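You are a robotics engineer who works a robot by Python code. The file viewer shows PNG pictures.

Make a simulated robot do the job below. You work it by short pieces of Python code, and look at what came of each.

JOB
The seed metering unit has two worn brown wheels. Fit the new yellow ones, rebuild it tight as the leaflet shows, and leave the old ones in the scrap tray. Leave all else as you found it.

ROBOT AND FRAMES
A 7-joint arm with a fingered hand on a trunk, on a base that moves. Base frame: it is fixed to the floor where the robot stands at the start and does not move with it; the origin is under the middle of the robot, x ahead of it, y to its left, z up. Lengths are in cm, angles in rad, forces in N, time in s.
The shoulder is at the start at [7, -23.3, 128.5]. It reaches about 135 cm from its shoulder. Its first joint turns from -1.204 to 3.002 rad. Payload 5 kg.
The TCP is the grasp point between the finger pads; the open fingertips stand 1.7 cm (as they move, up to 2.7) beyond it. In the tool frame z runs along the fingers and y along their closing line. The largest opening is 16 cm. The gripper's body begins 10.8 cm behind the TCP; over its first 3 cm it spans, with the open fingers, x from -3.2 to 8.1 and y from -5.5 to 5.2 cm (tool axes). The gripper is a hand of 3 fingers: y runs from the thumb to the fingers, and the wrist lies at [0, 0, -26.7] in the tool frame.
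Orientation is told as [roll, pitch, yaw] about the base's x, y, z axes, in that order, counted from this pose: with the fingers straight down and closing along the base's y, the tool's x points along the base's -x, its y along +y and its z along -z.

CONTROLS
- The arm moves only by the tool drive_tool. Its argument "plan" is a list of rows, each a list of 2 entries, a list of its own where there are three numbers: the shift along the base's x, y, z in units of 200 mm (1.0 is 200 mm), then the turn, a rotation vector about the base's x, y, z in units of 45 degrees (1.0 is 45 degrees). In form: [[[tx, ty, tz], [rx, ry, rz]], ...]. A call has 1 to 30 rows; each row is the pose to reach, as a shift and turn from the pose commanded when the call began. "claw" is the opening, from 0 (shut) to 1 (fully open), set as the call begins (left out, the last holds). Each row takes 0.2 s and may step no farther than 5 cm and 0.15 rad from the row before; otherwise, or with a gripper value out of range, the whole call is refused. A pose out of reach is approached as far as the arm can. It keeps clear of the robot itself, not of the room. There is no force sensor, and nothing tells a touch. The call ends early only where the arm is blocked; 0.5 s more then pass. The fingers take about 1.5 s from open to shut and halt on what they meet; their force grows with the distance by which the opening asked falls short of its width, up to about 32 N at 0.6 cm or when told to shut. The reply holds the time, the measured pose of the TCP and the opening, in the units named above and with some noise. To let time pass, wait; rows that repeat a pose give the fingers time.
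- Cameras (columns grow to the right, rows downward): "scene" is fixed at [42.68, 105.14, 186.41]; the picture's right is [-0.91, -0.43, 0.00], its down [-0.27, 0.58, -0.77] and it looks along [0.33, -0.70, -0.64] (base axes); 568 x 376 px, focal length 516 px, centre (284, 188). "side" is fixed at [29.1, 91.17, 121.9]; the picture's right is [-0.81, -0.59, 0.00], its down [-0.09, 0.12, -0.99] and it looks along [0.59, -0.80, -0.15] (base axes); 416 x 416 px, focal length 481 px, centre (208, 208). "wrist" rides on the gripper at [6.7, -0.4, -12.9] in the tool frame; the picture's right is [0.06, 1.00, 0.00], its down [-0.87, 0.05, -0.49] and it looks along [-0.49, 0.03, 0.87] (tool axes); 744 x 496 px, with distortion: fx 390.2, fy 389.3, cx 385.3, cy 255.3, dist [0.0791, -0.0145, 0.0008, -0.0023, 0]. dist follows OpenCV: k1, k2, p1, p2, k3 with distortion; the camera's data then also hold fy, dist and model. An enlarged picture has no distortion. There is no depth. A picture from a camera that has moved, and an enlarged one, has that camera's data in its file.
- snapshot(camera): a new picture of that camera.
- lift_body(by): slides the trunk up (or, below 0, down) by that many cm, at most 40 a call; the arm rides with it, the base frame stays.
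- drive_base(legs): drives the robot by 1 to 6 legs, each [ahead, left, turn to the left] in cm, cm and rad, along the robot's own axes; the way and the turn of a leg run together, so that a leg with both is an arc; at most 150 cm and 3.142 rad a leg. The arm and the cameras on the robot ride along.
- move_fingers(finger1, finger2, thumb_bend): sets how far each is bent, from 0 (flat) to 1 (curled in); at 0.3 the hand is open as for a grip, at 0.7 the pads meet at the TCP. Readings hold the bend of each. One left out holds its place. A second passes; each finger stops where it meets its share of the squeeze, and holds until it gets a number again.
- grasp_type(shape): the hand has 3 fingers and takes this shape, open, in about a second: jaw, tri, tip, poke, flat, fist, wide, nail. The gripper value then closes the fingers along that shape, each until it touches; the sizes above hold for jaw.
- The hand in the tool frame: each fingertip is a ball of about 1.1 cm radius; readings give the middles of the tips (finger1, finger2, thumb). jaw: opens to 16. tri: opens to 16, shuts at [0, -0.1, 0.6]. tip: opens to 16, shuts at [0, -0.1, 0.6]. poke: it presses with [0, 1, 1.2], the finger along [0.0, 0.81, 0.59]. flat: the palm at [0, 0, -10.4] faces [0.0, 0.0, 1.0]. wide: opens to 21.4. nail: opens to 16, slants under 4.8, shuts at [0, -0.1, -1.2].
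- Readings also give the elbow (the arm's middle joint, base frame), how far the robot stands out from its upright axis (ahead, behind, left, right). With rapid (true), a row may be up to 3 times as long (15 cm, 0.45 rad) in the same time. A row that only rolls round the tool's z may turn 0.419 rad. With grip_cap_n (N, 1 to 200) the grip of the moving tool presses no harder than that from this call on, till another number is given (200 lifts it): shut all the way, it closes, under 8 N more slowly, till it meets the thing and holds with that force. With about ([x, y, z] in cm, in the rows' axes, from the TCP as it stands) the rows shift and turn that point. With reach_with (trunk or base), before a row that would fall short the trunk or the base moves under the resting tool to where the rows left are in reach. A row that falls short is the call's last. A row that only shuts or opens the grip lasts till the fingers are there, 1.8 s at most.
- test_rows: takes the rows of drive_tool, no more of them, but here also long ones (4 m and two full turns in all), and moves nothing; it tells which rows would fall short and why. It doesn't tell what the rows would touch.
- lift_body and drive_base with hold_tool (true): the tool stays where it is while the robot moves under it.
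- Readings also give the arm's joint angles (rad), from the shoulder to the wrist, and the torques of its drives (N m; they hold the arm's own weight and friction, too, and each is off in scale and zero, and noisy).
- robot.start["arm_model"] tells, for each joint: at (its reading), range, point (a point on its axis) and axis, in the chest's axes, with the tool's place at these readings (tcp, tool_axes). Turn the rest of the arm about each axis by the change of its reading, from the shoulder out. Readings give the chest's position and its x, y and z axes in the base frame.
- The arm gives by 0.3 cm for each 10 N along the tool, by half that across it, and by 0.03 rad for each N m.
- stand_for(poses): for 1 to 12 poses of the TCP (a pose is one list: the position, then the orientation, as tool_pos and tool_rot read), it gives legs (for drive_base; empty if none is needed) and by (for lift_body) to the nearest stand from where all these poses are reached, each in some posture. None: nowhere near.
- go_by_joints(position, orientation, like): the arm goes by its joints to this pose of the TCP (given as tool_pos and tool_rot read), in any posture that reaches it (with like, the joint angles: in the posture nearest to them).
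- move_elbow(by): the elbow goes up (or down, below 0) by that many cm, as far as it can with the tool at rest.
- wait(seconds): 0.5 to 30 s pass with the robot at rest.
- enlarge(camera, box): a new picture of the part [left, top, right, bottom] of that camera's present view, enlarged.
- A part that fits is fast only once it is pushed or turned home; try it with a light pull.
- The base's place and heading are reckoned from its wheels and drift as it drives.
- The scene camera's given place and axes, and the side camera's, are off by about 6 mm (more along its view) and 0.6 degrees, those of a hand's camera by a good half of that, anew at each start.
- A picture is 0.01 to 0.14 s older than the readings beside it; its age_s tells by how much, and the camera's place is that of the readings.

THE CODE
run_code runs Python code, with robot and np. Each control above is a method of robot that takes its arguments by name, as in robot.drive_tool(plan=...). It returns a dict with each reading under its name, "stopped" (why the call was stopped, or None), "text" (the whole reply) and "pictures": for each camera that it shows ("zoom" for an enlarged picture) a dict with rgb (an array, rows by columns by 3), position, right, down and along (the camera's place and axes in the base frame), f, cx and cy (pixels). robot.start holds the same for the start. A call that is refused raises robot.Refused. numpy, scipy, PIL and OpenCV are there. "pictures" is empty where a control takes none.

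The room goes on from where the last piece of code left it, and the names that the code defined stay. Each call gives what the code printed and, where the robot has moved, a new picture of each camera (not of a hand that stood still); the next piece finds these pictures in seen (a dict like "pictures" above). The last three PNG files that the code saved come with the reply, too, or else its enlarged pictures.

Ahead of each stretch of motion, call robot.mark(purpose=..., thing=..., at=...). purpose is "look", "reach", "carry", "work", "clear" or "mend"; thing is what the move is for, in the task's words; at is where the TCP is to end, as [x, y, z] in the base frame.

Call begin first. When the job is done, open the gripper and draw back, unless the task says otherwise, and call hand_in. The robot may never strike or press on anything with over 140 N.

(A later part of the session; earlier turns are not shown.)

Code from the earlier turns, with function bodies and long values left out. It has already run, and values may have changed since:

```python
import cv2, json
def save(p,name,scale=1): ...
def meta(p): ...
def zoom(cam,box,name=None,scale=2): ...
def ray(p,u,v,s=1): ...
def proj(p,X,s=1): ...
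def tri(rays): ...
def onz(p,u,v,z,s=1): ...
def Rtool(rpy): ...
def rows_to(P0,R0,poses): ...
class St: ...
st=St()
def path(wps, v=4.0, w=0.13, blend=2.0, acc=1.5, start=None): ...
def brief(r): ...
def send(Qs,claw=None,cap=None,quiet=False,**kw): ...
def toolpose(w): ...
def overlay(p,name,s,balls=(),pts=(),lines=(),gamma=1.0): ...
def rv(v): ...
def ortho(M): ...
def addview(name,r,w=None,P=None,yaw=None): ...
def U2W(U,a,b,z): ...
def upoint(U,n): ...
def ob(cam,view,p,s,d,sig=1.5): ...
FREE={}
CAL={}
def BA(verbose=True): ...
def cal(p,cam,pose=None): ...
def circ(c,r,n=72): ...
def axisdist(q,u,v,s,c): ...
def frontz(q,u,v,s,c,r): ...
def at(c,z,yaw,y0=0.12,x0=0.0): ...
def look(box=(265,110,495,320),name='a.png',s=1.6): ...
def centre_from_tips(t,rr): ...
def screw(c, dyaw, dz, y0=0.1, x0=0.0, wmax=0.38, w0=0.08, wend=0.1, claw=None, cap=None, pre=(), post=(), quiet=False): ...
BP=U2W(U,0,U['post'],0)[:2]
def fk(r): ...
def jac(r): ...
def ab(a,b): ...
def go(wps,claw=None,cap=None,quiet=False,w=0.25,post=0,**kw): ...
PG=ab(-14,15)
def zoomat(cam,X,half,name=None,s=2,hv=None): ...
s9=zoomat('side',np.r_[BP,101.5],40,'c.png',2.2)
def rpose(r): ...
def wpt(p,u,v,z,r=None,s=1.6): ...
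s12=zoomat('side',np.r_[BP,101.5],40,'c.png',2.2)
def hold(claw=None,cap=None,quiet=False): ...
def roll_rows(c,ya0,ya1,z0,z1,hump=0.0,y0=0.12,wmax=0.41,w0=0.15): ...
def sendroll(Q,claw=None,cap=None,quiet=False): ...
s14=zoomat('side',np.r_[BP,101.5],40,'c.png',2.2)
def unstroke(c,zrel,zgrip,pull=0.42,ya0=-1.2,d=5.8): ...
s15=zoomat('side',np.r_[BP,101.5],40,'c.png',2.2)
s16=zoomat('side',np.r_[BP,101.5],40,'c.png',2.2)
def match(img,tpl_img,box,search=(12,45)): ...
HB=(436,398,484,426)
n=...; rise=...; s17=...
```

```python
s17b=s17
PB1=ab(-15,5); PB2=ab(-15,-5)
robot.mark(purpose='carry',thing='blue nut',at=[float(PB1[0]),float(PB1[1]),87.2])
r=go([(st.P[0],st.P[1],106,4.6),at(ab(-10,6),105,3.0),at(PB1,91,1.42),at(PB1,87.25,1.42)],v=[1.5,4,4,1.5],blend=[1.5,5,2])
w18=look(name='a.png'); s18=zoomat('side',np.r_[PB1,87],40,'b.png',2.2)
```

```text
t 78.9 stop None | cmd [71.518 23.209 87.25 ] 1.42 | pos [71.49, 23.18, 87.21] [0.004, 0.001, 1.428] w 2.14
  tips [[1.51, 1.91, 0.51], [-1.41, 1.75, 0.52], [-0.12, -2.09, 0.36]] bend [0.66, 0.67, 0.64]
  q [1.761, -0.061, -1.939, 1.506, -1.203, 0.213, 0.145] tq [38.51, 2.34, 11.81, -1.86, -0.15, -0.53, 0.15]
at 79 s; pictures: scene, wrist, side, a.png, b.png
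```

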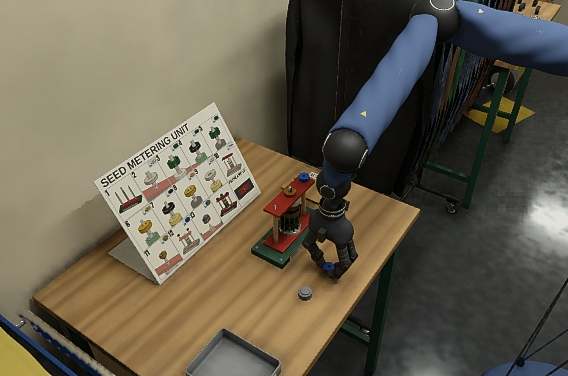

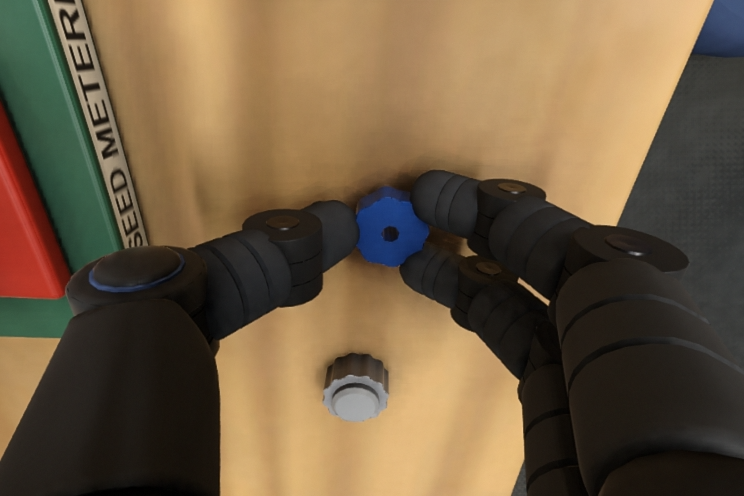

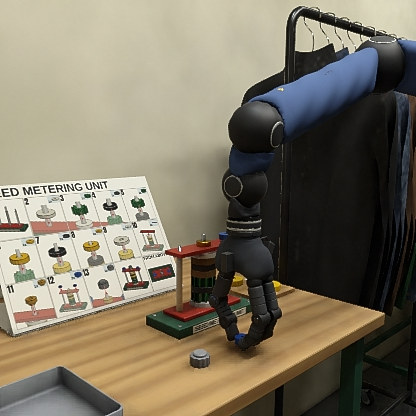

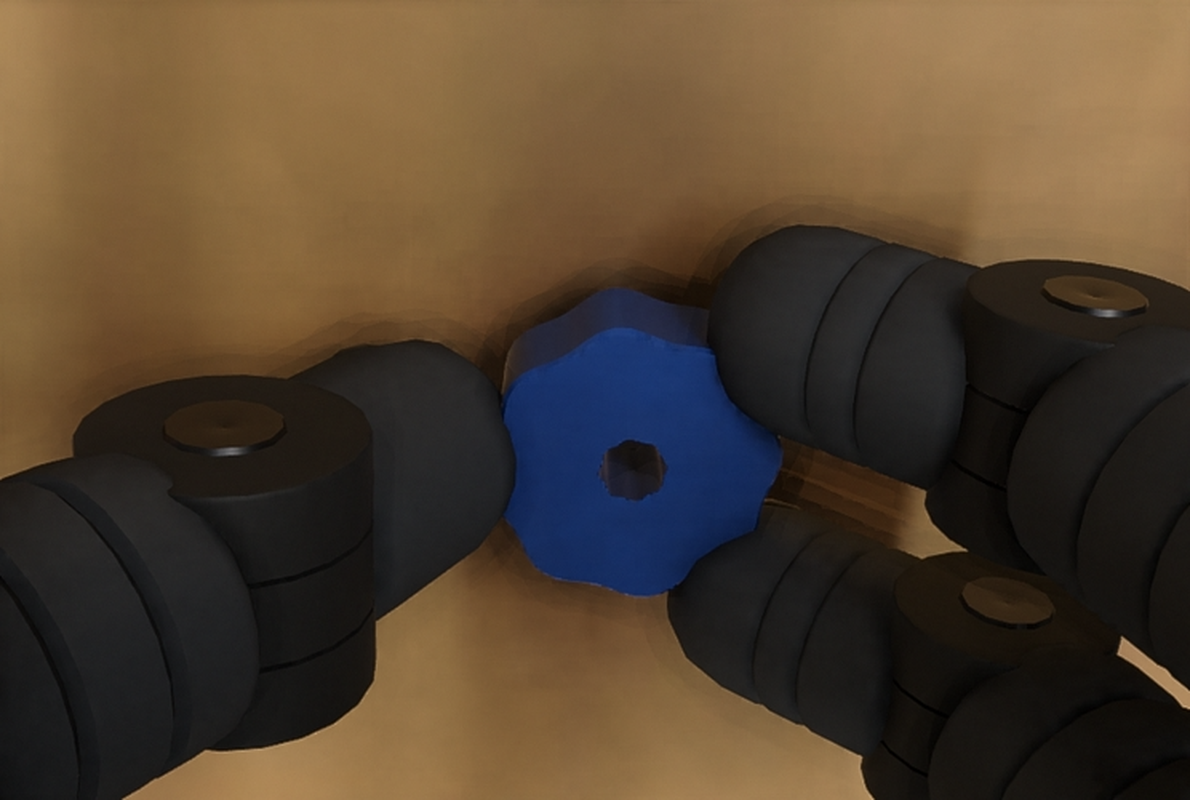

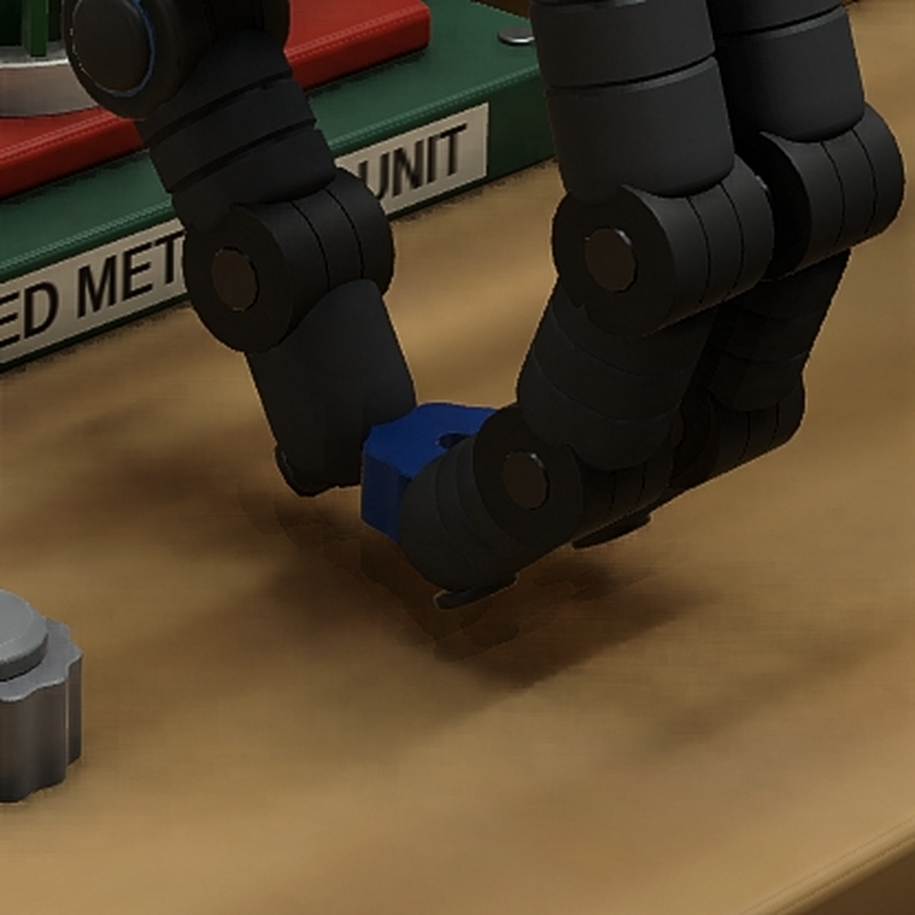

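```python
pose=rpose(st.last)
X,e=tri([ray(cal(w18,'wrist',pose),632,470,1.6),ray(cal(s18,'side'),455,441,2.2)]); print(X,e,'bottom',X[2]-1.6)
wg=zoom('wrist',[300,335,420,435],'a.png',1.6); sg_=zoomat('side',np.r_[PG,86.5],35,'b.png',2.2); cg=zoomat('scene',np.r_[PG,86.5],48,'c.png',2,hv=32)
```

```text
[71.416 23.068 87.168] [0.05, 0.05] bottom 85.56817439392181
at 79 s; pictures: a.png, b.png, c.png
```

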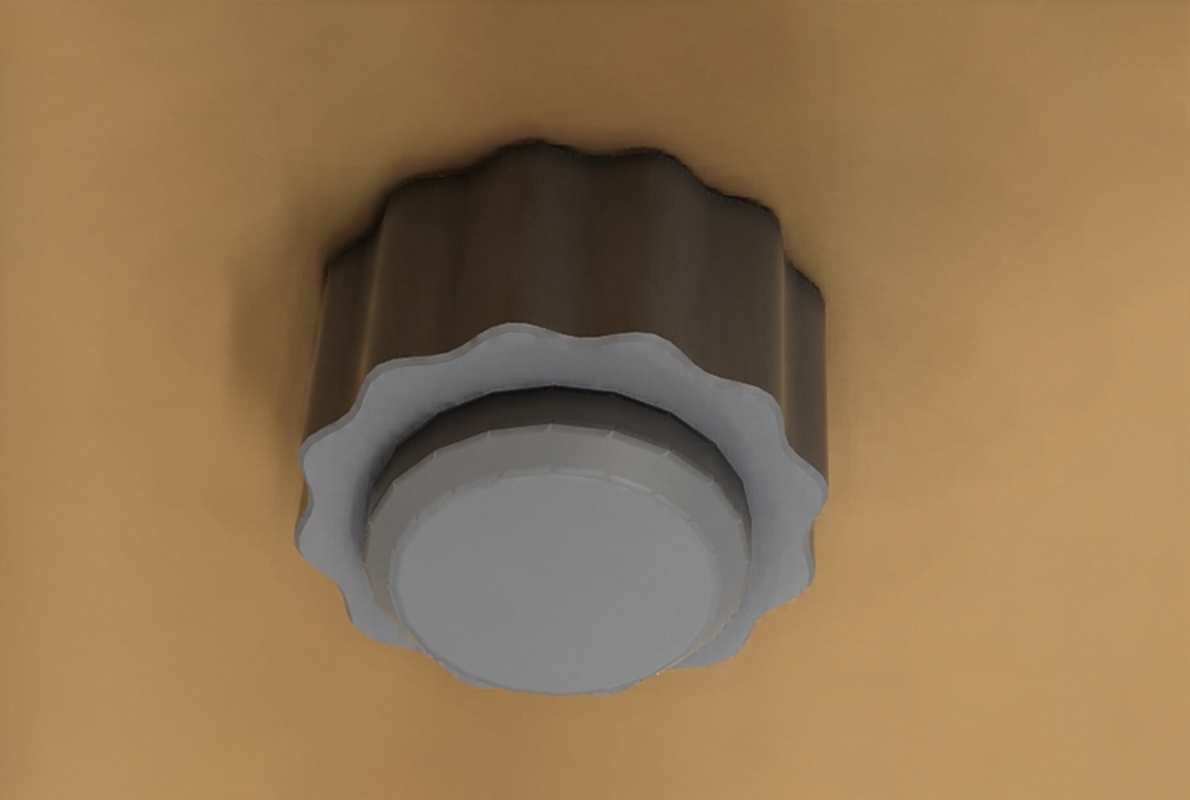

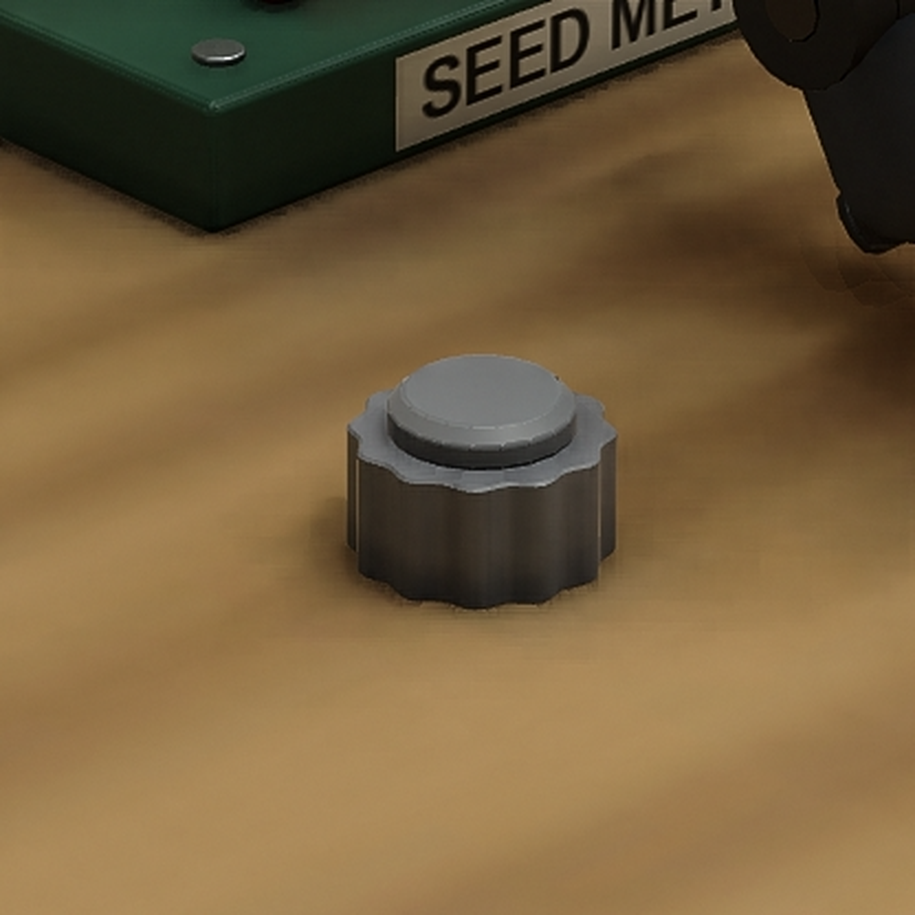

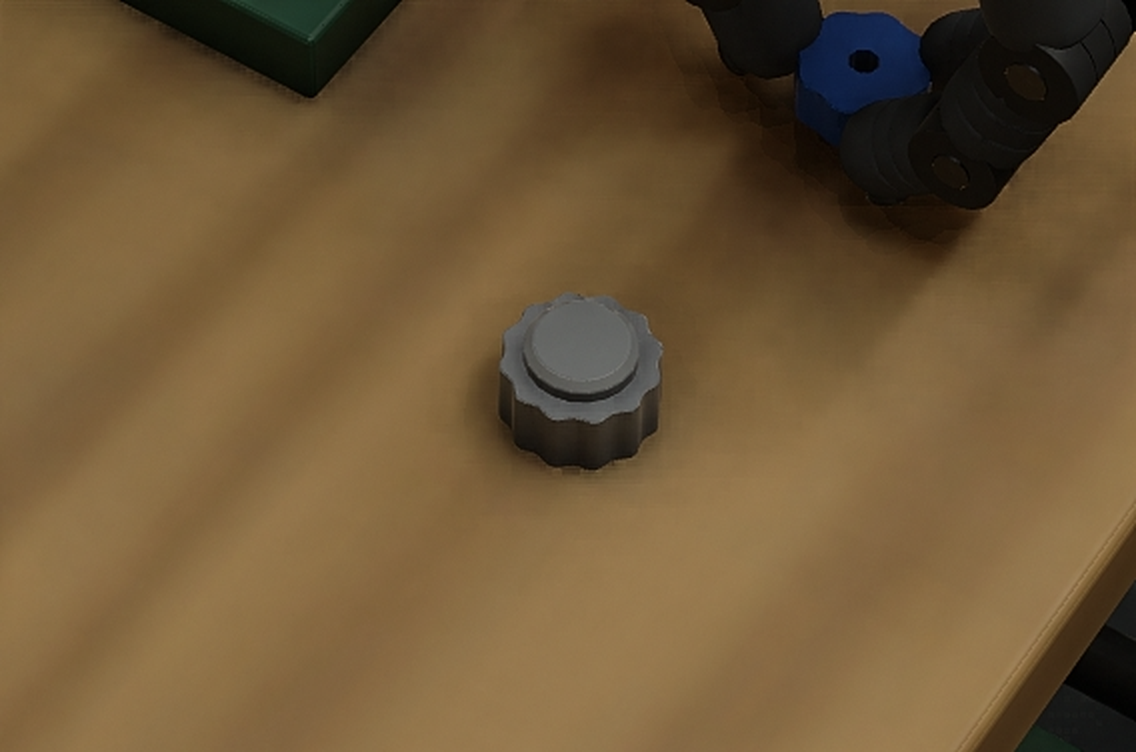

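```python
addview('v18',st.last)
FREE['gp']=[73.9,32.3,87.3]; FREE['b18']=[71.4,23.1,87.1]
ob('wrist','v18',wg,1.6,{'gp':(556,584)},4); ob('side',None,sg_,2.2,{'gp':(481,391),'s-+':(218,51),'gb-+':(213,232)},2); ob('scene',None,cg,2,{'gp':(581,340),'b18':(864,61),'gb-+':(313,97)},2)
ob('wrist','v18',w18,1.6,{'b18':(632,470)},2); ob('side',None,s18,2.2,{'b18':(455,441)},3)
BA(); U=CAL['U']
q=cal(sg_,'side'); c=CAL['F']['gp'][:2]; print([frontz(q,481,v,2.2,c,1.68) for v in (490,607)])
```

```text
rms 0.5455332276981857
   ('side', None, 'grey') [0.005 2.788]
scene [ 0.658  0.316 -1.63   0.009 -0.008  0.007] side [ 0.131  0.538  0.08  -0.004  0.007 -0.003] mount [-0.119 -0.126 -0.215 -0.004  0.002 -0.002] sd [0.043 0.037 0.056 0.001 0.002 0.002]
{'cx': (85.439, 0.042), 'cy': (15.958, 0.04), 'yaw': (-0.155, 0.002), 'zt': (85.203, 0.088), 'zg': (87.035, 0.095), 'sx': (3.787, 0.015), 'sy': (9.77, 0.022), 'gx': (4.9, 0.027), 'gy': (10.884, 0.033), 'zs': (87.195, 0.083), 'post': (6.485, 0.018), 'zb': (101.796, 0.064), 'zgr': (103.31, 0.069), 'px': (2.367, 0.01), 'py': (8.151, 0.019), 'zp': (100.195, 0.065), 'tp': (0.725, 0.027), 'pox': (-0.002, 0.013), 'poy': (0.01, 0.012), 'poa': (-0.0, 0.001)}
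v0 [-0.016 -0.04   0.003]; v1 [-0.054 -0.03   0.028]; v2 [ 0.06   0.017 -0.081]; v4 [-0.045 -0.001 -0.018]; v9 [0.038 0.008 0.023]; v18 [0.012 0.039 0.047]; 
{'y1': array([82.029, -5.824, 87.58 ]), 'y2': array([91.317, -3.99 , 87.602]), 'g4': array([ 85.432,  15.984, 103.623]), 'gp': array([73.786, 32.485, 87.123]), 'b18': array([71.379, 23.122, 87.146])}
[86.64, 85.12]
at 79 s; pictures: none, as the robot has not moved
```

```python
ZT=85.17
C0=U2W(U,0,0,0)[:2]; BP=U2W(U,0,U['post'],0)[:2]; BM=U2W(U,0,-U['post'],0)[:2]
r=send([np.r_[st.P,st.yaw]+[0,0,-0.3,0]])
robot.mark(purpose='clear',thing='blue nut',at=[float(PB1[0]),float(PB1[1]),91])
r=hold(claw=0.25); w19=look(name='a.png')
robot.mark(purpose='reach',thing='blue nut',at=[float(BM[0]),float(BM[1]),102.1])
r=go([(st.P[0],st.P[1],100,1.2),at(ab(-6,-3),108,-0.3),at(BM,107,-1.2),at(BM,102.08,-1.2)],v=[4,4,3,1.5],blend=[4,4,2])
w20=look(name='b.png'); s20=zoomat('side',np.r_[BM,101.5],40,'c.png',2.2)
```

```text
t 79.4 stop None | cmd [71.518 23.209 86.95 ] 1.42 | pos [71.44, 23.17, 87.02] [0.005, -0.002, 1.418] w 2.14
  tips [[1.51, 1.91, 0.51], [-1.41, 1.75, 0.52], [-0.12, -2.09, 0.36]] bend [0.66, 0.67, 0.64]
  q [1.758, -0.061, -1.939, 1.506, -1.201, 0.209, 0.152] tq [38.49, 1.83, 11.95, -1.63, -0.03, -0.45, 0.12]
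t 80.6 stop None | cmd [71.518 23.209 86.95 ] 1.42 | pos [71.43, 23.18, 87.05] [0.005, -0.002, 1.418] w 3.99
  tips [[1.54, 3.0, 0.58], [-1.52, 3.09, 0.75], [-0.04, -3.19, 0.48]] bend [0.6, 0.6, 0.6]
  q [1.758, -0.061, -1.939, 1.506, -1.201, 0.209, 0.152] tq [39.03, 1.87, 12.02, -1.51, -0.09, -0.42, 0.16]
t 84.5 stop None | cmd [ 84.326   9.506 102.08 ] -1.2 | pos [84.3, 9.48, 102.17] [-0.005, -0.003, -1.2] w 3.95
  tips [[1.54, 3.0, 0.58], [-1.52, 3.09, 0.75], [-0.04, -3.19, 0.48]] bend [0.6, 0.6, 0.6]
  q [1.979, 0.086, -2.042, 1.403, -1.215, 0.468, 2.505] tq [40.61, 3.24, 10.47, -4.42, 0.02, -0.66, 0.18]
at 84 s; pictures: scene, wrist, side, a.png, b.png, c.png
```

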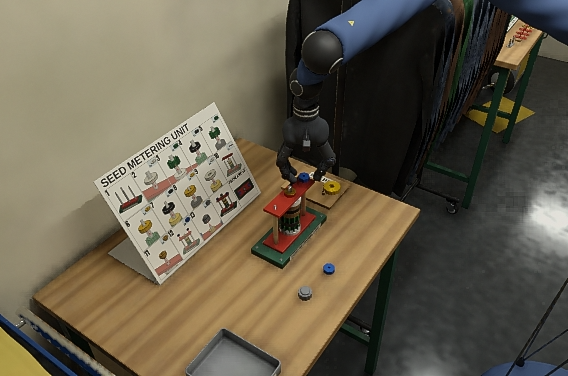

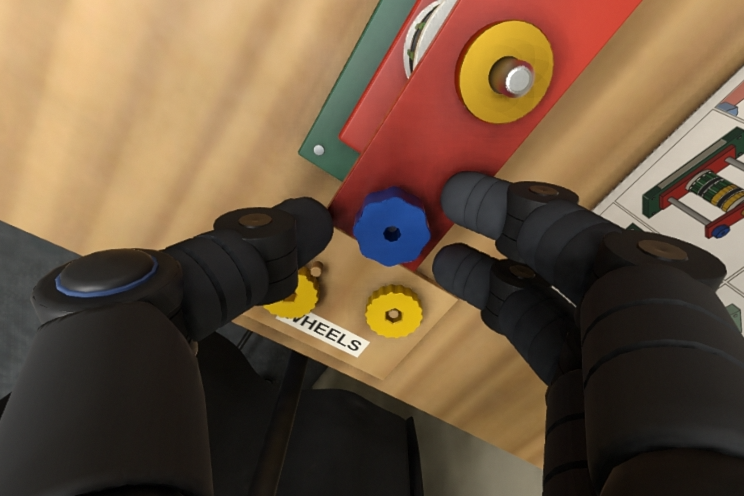

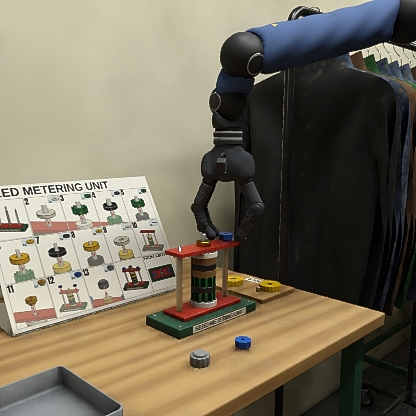

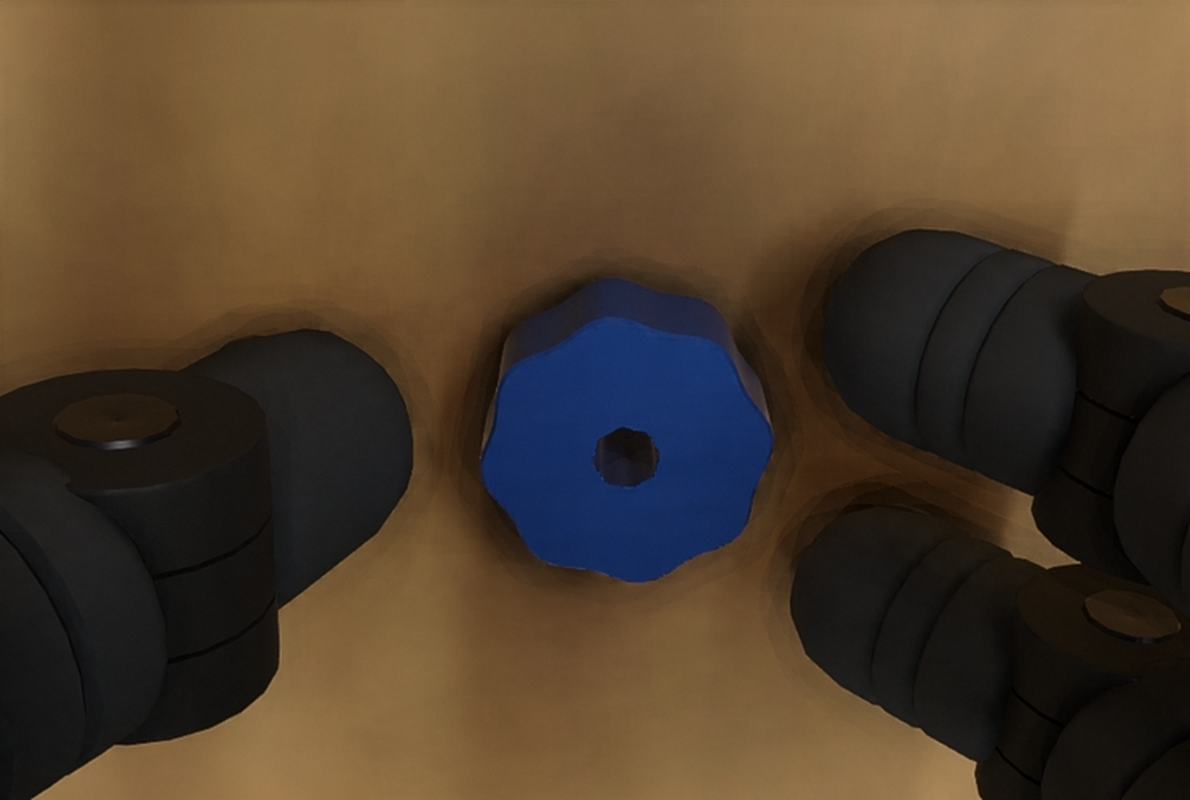

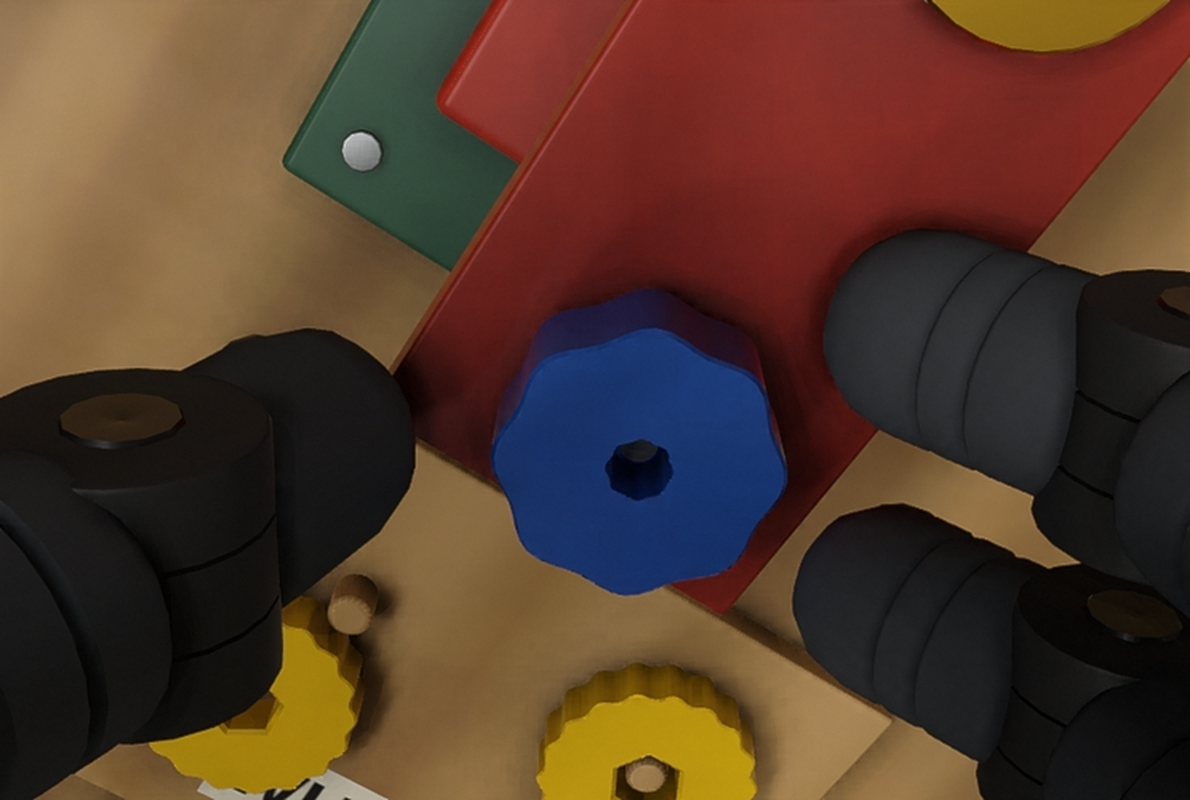

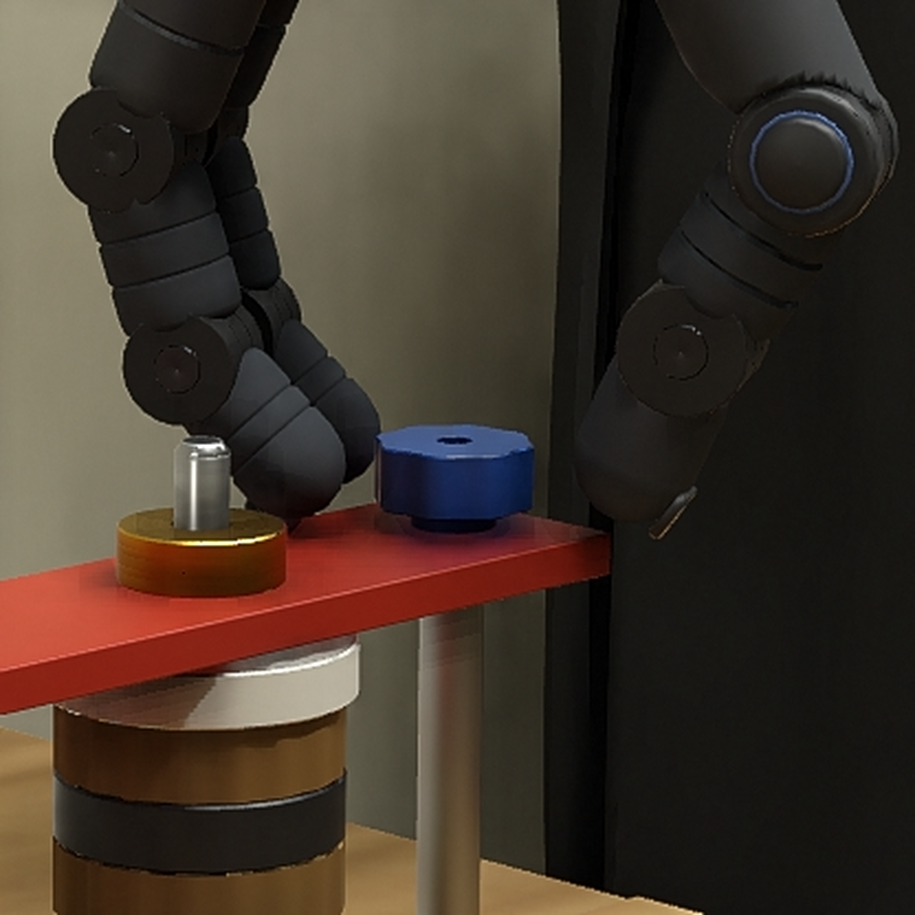

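```python
X,t=wpt(w20,639,470,U['zb']); print(X,t)
addview('v20',st.last); ob('wrist','v20',w20,1.6,{'blue-':(639,470),'s--':(362,150),'pl+-':(723,613)},3)
wsh=zoom('wrist',[445,10,570,135]) 
st.P[:2]=(BM-(rpose(st.last)[1]@t)[:2])
print(st.P, at(BM,102.08,-1.2))
r=hold(claw=0.0); print(centre_from_tips(r['fingertips'],2.5))
robot.mark(purpose='work',thing='blue nut',at=[float(BM[0]),float(BM[1]),102.6])
HB2=(432,428,478,454)
r=screw(BM,5.75,0.3,wmax=0.41,y0=0.12)
s21=zoomat('side',np.r_[BM,101.5],40,'c.png',2.2); m=match(s21,s20,HB2); rise=-m[1]/54; print(m,rise)
n=1
while n<5 and m[2]>0.6 and rise<0.093*n+0.09:
    r=unstroke(BM,102.1+rise,101.98+rise,0.32 if n<3 else 0.45,d=5.75); n+=1
    s21=zoomat('side',np.r_[BM,101.5],40,'c.png',2.2); m=match(s21,s20,HB2,(14,65)); rise=-m[1]/54; print(n,m,rise)
```

```text
[ 84.475   9.538 101.796] [-0.008  0.186  0.373]
[ 84.263   9.492 102.08 ] (np.float64(84.32609734656731), np.float64(9.506238500756837), 102.08, -1.2)
t 86.1 stop None | cmd [ 84.263   9.492 102.08 ] -1.2 | pos [84.29, 9.26, 102.01] [-0.005, -0.003, -1.198] w 2.0
  tips [[1.51, 1.99, 0.59], [-1.52, 1.83, 0.65], [-0.04, -2.05, 0.37]] bend [0.66, 0.66, 0.65]
  q [1.979, 0.086, -2.042, 1.403, -1.215, 0.466, 2.503] tq [42.01, 3.64, 11.87, -5.43, 0.28, -0.98, 0.18]
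[0.084 0.22  2.273]
t 90.2 stop None | cmd [ 84.32    9.569 102.38 ] 4.55 | pos [84.15, 9.47, 102.14] [-0.003, -0.006, -1.724] w 1.99
  tips [[1.51, 1.93, 0.55], [-1.52, 1.83, 0.65], [-0.04, -2.05, 0.37]] bend [0.66, 0.67, 0.65]
  q [2.253, -0.12, -2.564, 1.501, -0.517, 0.738, -2.882] tq [43.98, 15.19, 1.68, -13.14, -0.44, -1.83, 0.35]
(0.55, -4.4, 0.85) 0.08148148148148149
t 97.6 stop None | cmd [ 84.326   9.506 102.061] -1.2 | pos [84.4, 9.52, 102.04] [-0.002, 0.001, -1.195] w 2.13
  tips [[1.49, 1.78, 0.64], [-1.57, 1.77, 0.59], [0.0, -2.29, 0.44]] bend [0.66, 0.67, 0.64]
  q [1.913, 0.11, -1.932, 1.377, -1.321, 0.393, 2.45] tq [41.19, 2.81, 11.4, -4.33, 0.01, -0.39, 0.13]
[-0.034  0.03   2.321]
t 101.8 stop None | cmd [ 84.339   9.566 102.381] 4.55 | pos [84.32, 9.5, 102.15] [-0.002, 0.003, -1.729] w 2.0
  tips [[1.44, 1.67, 0.59], [-1.5, 1.75, 0.64], [0.01, -2.2, 0.31]] bend [0.67, 0.67, 0.64]
  q [2.25, -0.112, -2.555, 1.499, -0.524, 0.731, -2.885] tq [42.44, 12.91, 2.52, -11.53, -0.2, -1.37, 0.22]
2 (0.55, -9.350000000000001, 0.89) 0.17314814814814816
t 108.5 stop None | cmd [ 84.326   9.506 102.153] -1.2 | pos [84.43, 9.54, 102.27] [0.0, 0.001, -1.2] w 2.16
  tips [[1.56, 1.87, 0.63], [-1.43, 1.94, 0.65], [0.05, -2.39, 0.39]] bend [0.66, 0.66, 0.63]
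  q [1.909, 0.11, -1.927, 1.375, -1.326, 0.386, 2.45] tq [41.19, 2.89, 10.85, -2.93, -0.35, -0.23, 0.13]
[0.021 0.018 2.408]
t 112.6 stop None | cmd [ 84.339   9.566 102.473] 4.55 | pos [84.31, 9.53, 102.36] [-0.004, -0.002, -1.728] w 1.99
  tips [[1.55, 1.59, 0.6], [-1.41, 1.69, 0.58], [0.02, -2.25, 0.41]] bend [0.67, 0.67, 0.64]
  q [2.253, -0.119, -2.559, 1.496, -0.522, 0.74, -2.883] tq [40.73, 10.96, 2.12, -11.14, -0.16, -1.34, 0.02]
3 (0.55, -14.3, 0.89) 0.26481481481481484
t 119.7 stop None | cmd [ 84.326   9.506 102.245] -1.2 | pos [84.27, 9.43, 102.38] [-0.002, -0.001, -1.199] w 2.16
  tips [[1.53, 1.93, 0.49], [-1.5, 1.74, 0.57], [0.0, -2.29, 0.3]] bend [0.66, 0.67, 0.64]
  q [1.915, 0.108, -1.93, 1.377, -1.325, 0.393, 2.452] tq [42.66, 2.19, 12.84, -4.68, 0.36, -0.96, 0.09]
[0.127 0.051 2.345]
t 123.8 stop None | cmd [ 84.339   9.566 102.695] 4.55 | pos [84.26, 9.57, 102.49] [-0.005, 0.0, -1.73] w 2.16
  tips [[1.57, 1.82, 0.54], [-1.5, 1.74, 0.57], [0.0, -2.29, 0.3]] bend [0.67, 0.67, 0.64]
  q [2.257, -0.119, -2.566, 1.497, -0.51, 0.745, -2.876] tq [41.81, 12.66, 1.77, -11.3, -0.13, -1.11, 0.23]
4 (0.55, -19.25, 0.88) 0.35648148148148145
t 130.4 stop None | cmd [ 84.326   9.506 102.336] -1.2 | pos [84.48, 9.43, 102.36] [-0.001, -0.002, -1.195] w 2.16
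  tips [[1.46, 2.05, 0.72], [-1.48, 1.87, 0.66], [0.01, -2.69, 0.48]] bend [0.65, 0.66, 0.63]
  q [1.913, 0.112, -1.929, 1.377, -1.325, 0.391, 2.447] tq [41.33, 1.94, 10.27, -2.78, -0.31, -0.03, 0.12]
[ 0.118 -0.131  2.561]
t 134.6 stop None | cmd [ 84.339   9.566 102.786] 4.55 | pos [84.38, 9.6, 102.88] [-0.004, 0.001, -1.732] w 2.05
  tips [[1.49, 1.77, 0.65], [-1.48, 1.58, 0.58], [0.03, -2.16, 0.37]] bend [0.66, 0.67, 0.64]
  q [2.258, -0.115, -2.557, 1.496, -0.524, 0.747, -2.882] tq [38.19, 9.35, 2.26, -8.24, -0.07, -0.46, 0.07]
5 (-5.5, -48.400000000000006, 0.89) 0.8962962962962964
at 135 s; pictures: scene, wrist, side, c.png
```

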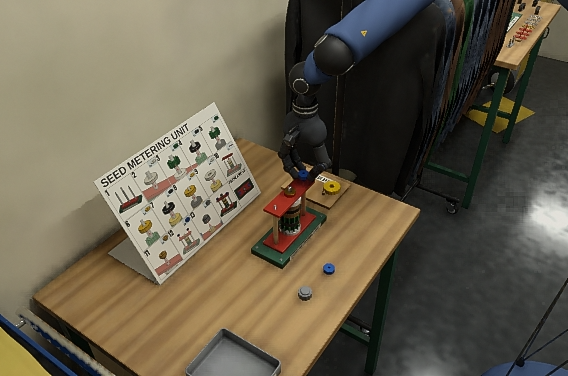

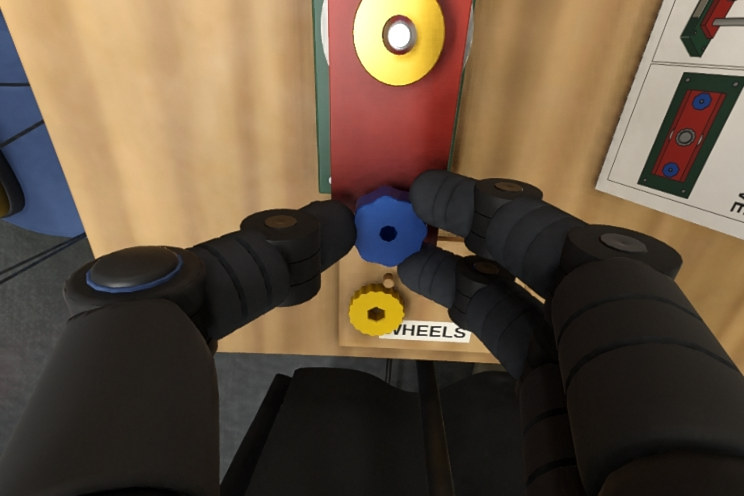

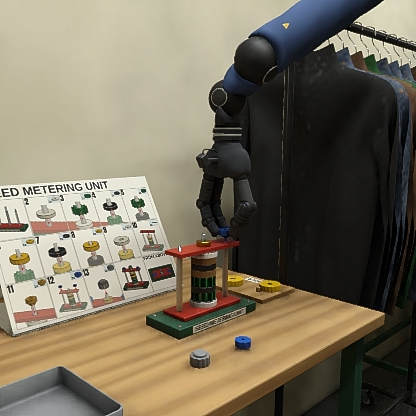

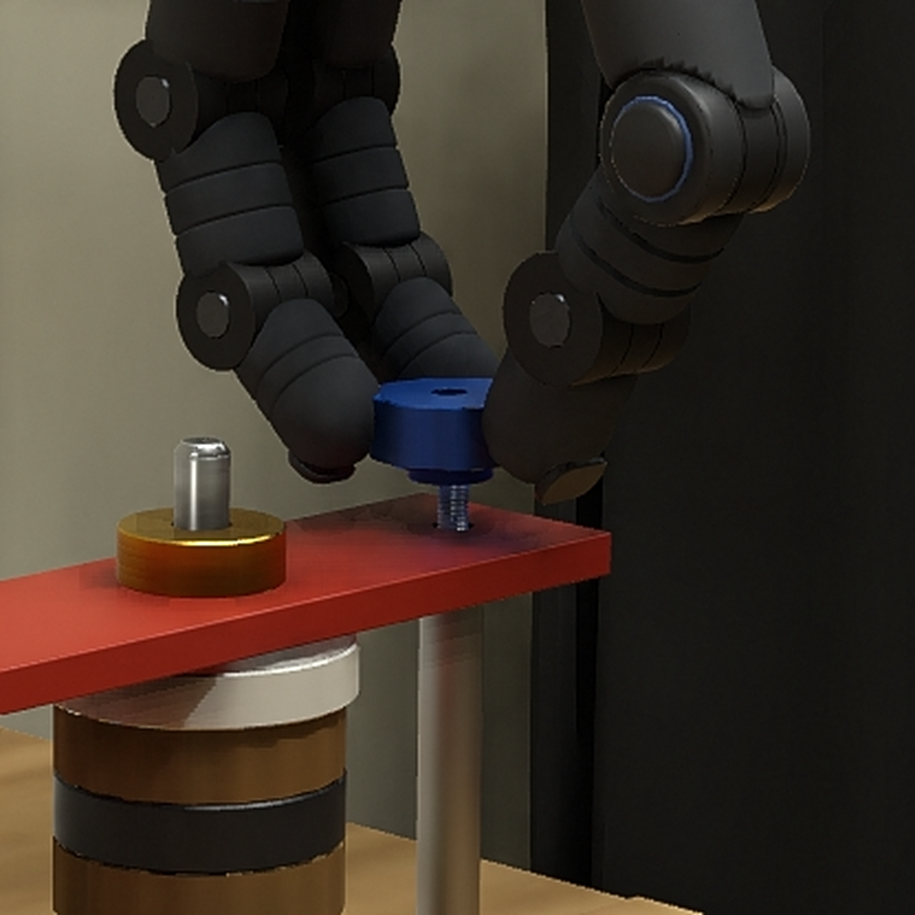

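```python
r21=st.last; wy1=zoom('wrist',[320,255,440,355]); wsh2=zoom('wrist',[335,0,465,95])
robot.mark(purpose='carry',thing='blue nut',at=[float(PB2[0]),float(PB2[1]),87.0])
r=go([(st.P[0],st.P[1],106,4.55),at(ab(-10,-5.5),105,3.0),at(PB2,91,1.42),at(PB2,86.98,1.42)],v=[1.5,4,4,1.3],blend=[1.5,5,2])
robot.mark(purpose='clear',thing='blue nut',at=[float(PB2[0]),float(PB2[1]),91])
r=hold(claw=0.26); w22=look(name='a.png'); r22=r
robot.mark(purpose='reach',thing='bush',at=[float(C0[0]),float(C0[1]),102.0])
r=go([(st.P[0],st.P[1],100,1.42),at(ab(-6,-1),108,1.42),at(C0,107,1.416),at(C0,102.02,1.416)],v=[4,4,3,1.5],blend=[4,4,2])
w23=look(name='b.png'); s23=zoomat('side',np.r_[C0,101],40,'c.png',2.2)
```

```text
t 138.7 stop None | cmd [69.975 13.329 86.98 ] 1.42 | pos [70.09, 13.2, 86.89] [0.0, -0.004, 1.421] w 2.01
  tips [[1.49, 1.77, 0.65], [-1.48, 1.58, 0.58], [0.03, -2.16, 0.37]] bend [0.66, 0.67, 0.64]
  q [1.805, 0.101, -2.0, 1.71, -1.138, 0.171, 0.175] tq [37.73, 1.25, 12.71, -1.42, -0.02, -0.47, 0.13]
t 139.8 stop None | cmd [69.975 13.329 86.98 ] 1.42 | pos [70.02, 13.07, 86.91] [0.0, -0.006, 1.421] w 4.25
  tips [[1.5, 3.11, 0.65], [-1.46, 3.07, 0.59], [0.01, -3.29, 0.37]] bend [0.6, 0.6, 0.59]
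  q [1.805, 0.101, -1.998, 1.71, -1.138, 0.169, 0.175] tq [37.95, 1.35, 12.45, -1.65, -0.1, -0.34, 0.17]
t 142.8 stop None | cmd [ 85.557  15.939 102.02 ] 1.416 | pos [85.71, 15.66, 101.95] [0.001, 0.0, 1.413] w 4.28
  tips [[1.45, 3.22, 0.72], [-1.46, 3.07, 0.59], [0.01, -3.29, 0.37]] bend [0.59, 0.6, 0.59]
  q [1.979, -0.038, -2.08, 1.271, -1.183, 0.536, -0.103] tq [41.8, 5.62, 9.07, -5.18, 0.05, -0.37, 0.24]
at 143 s; pictures: scene, wrist, side, a.png, b.png, c.png
```

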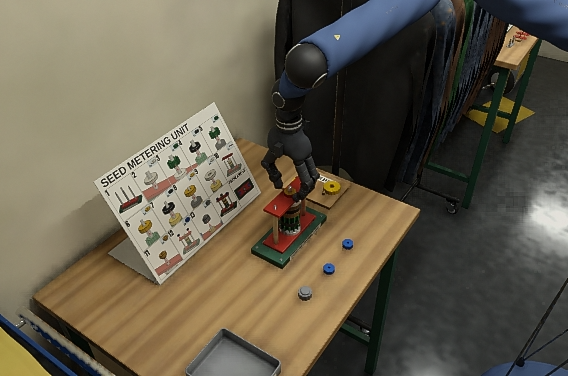

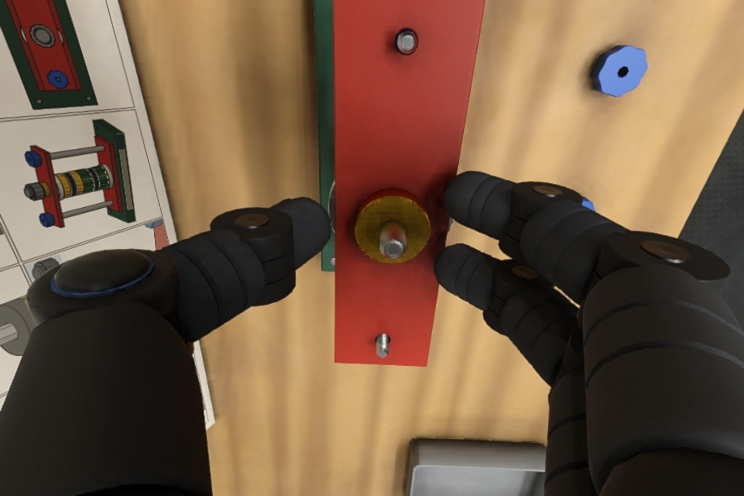

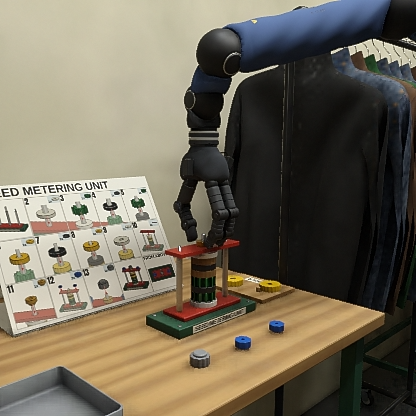

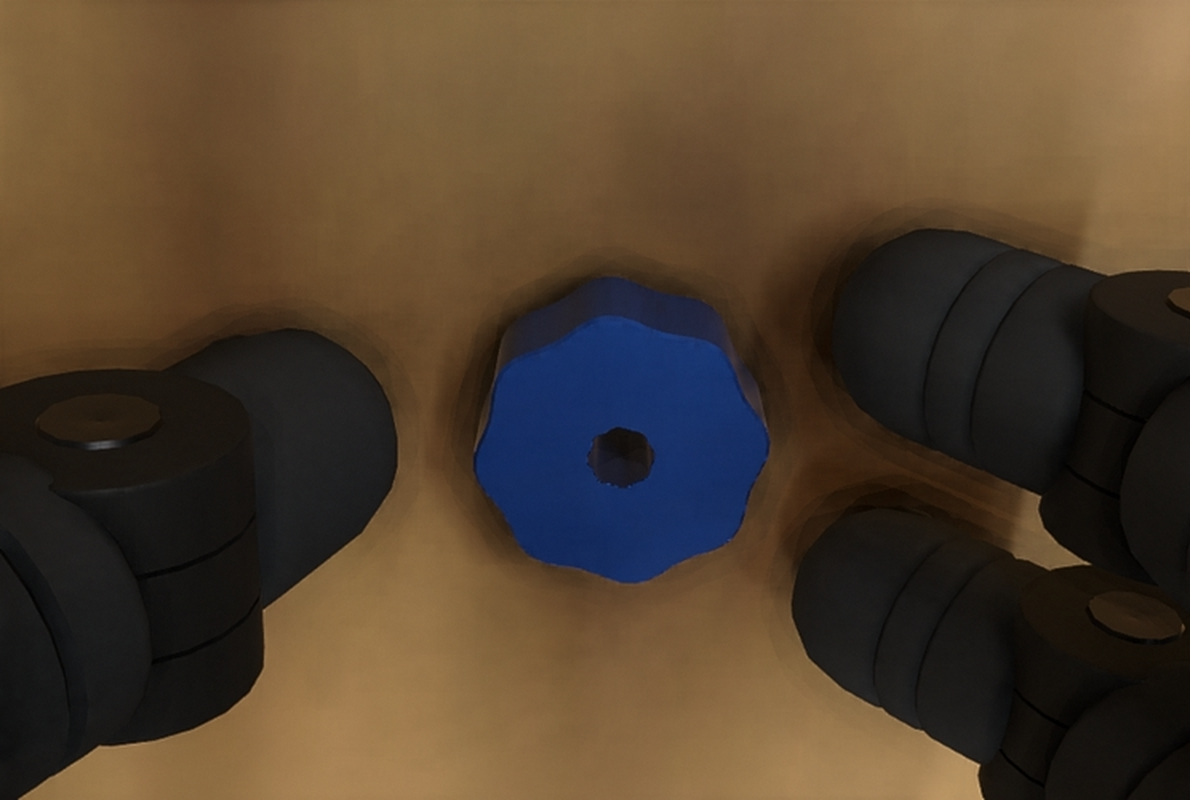

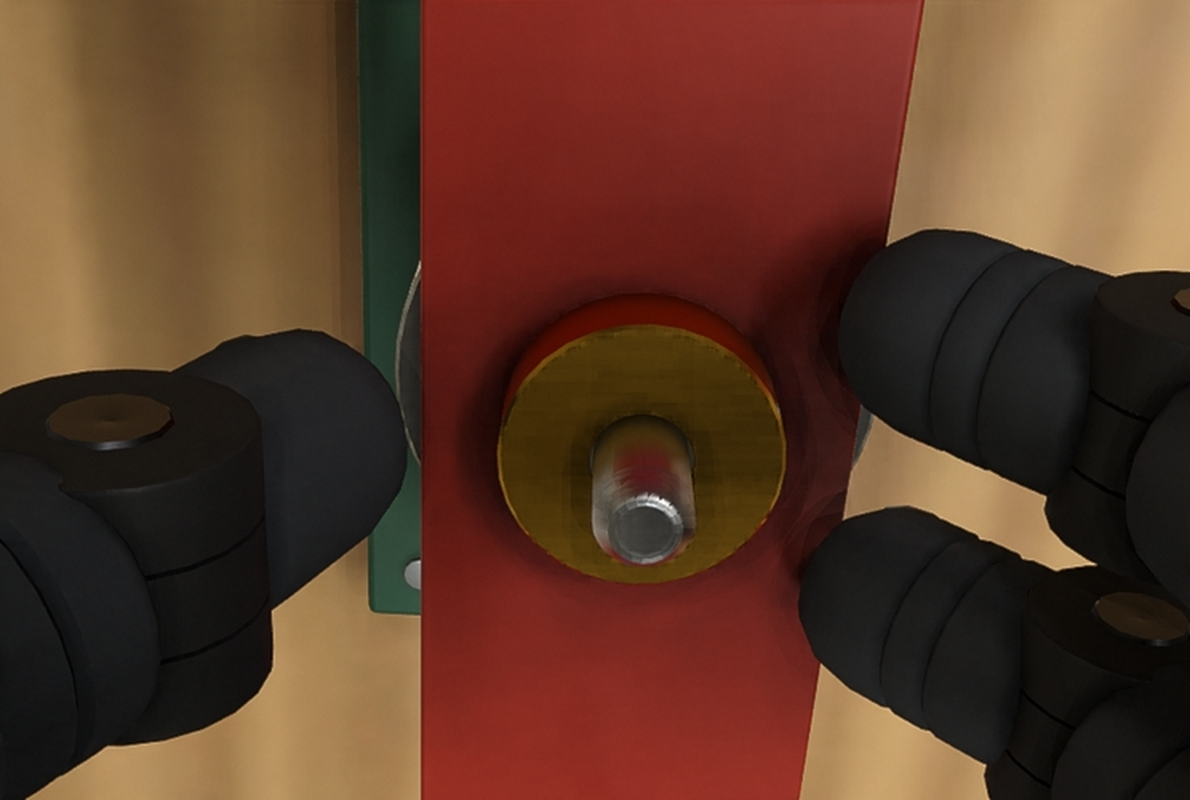

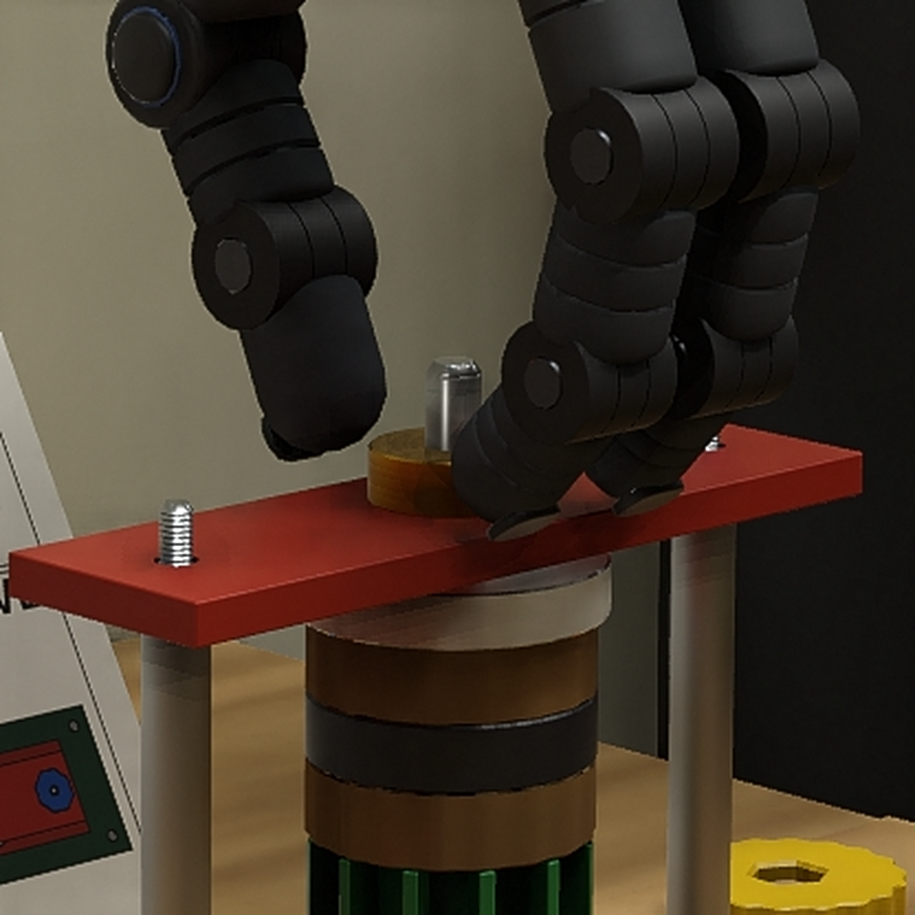

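```python
w23a=zoom('wrist',[350,0,470,85],'a.png',1.6); w23b=zoom('wrist',[320,300,440,380],'b.png',1.6)
X,t=wpt(w23,642,454,101.2); print(X,t)
print(tri([ray(cal(w23,'wrist',rpose(st.last)),644,530,1.6),ray(cal(s23,'side'),454,360,2.2)]))
```

```text
[ 85.49   15.704 101.2  ] [-0.009  0.224  0.75 ]
(array([ 85.522,  15.808, 102.664]), [0.02, 0.02])
at 143 s; pictures: a.png, b.png
```

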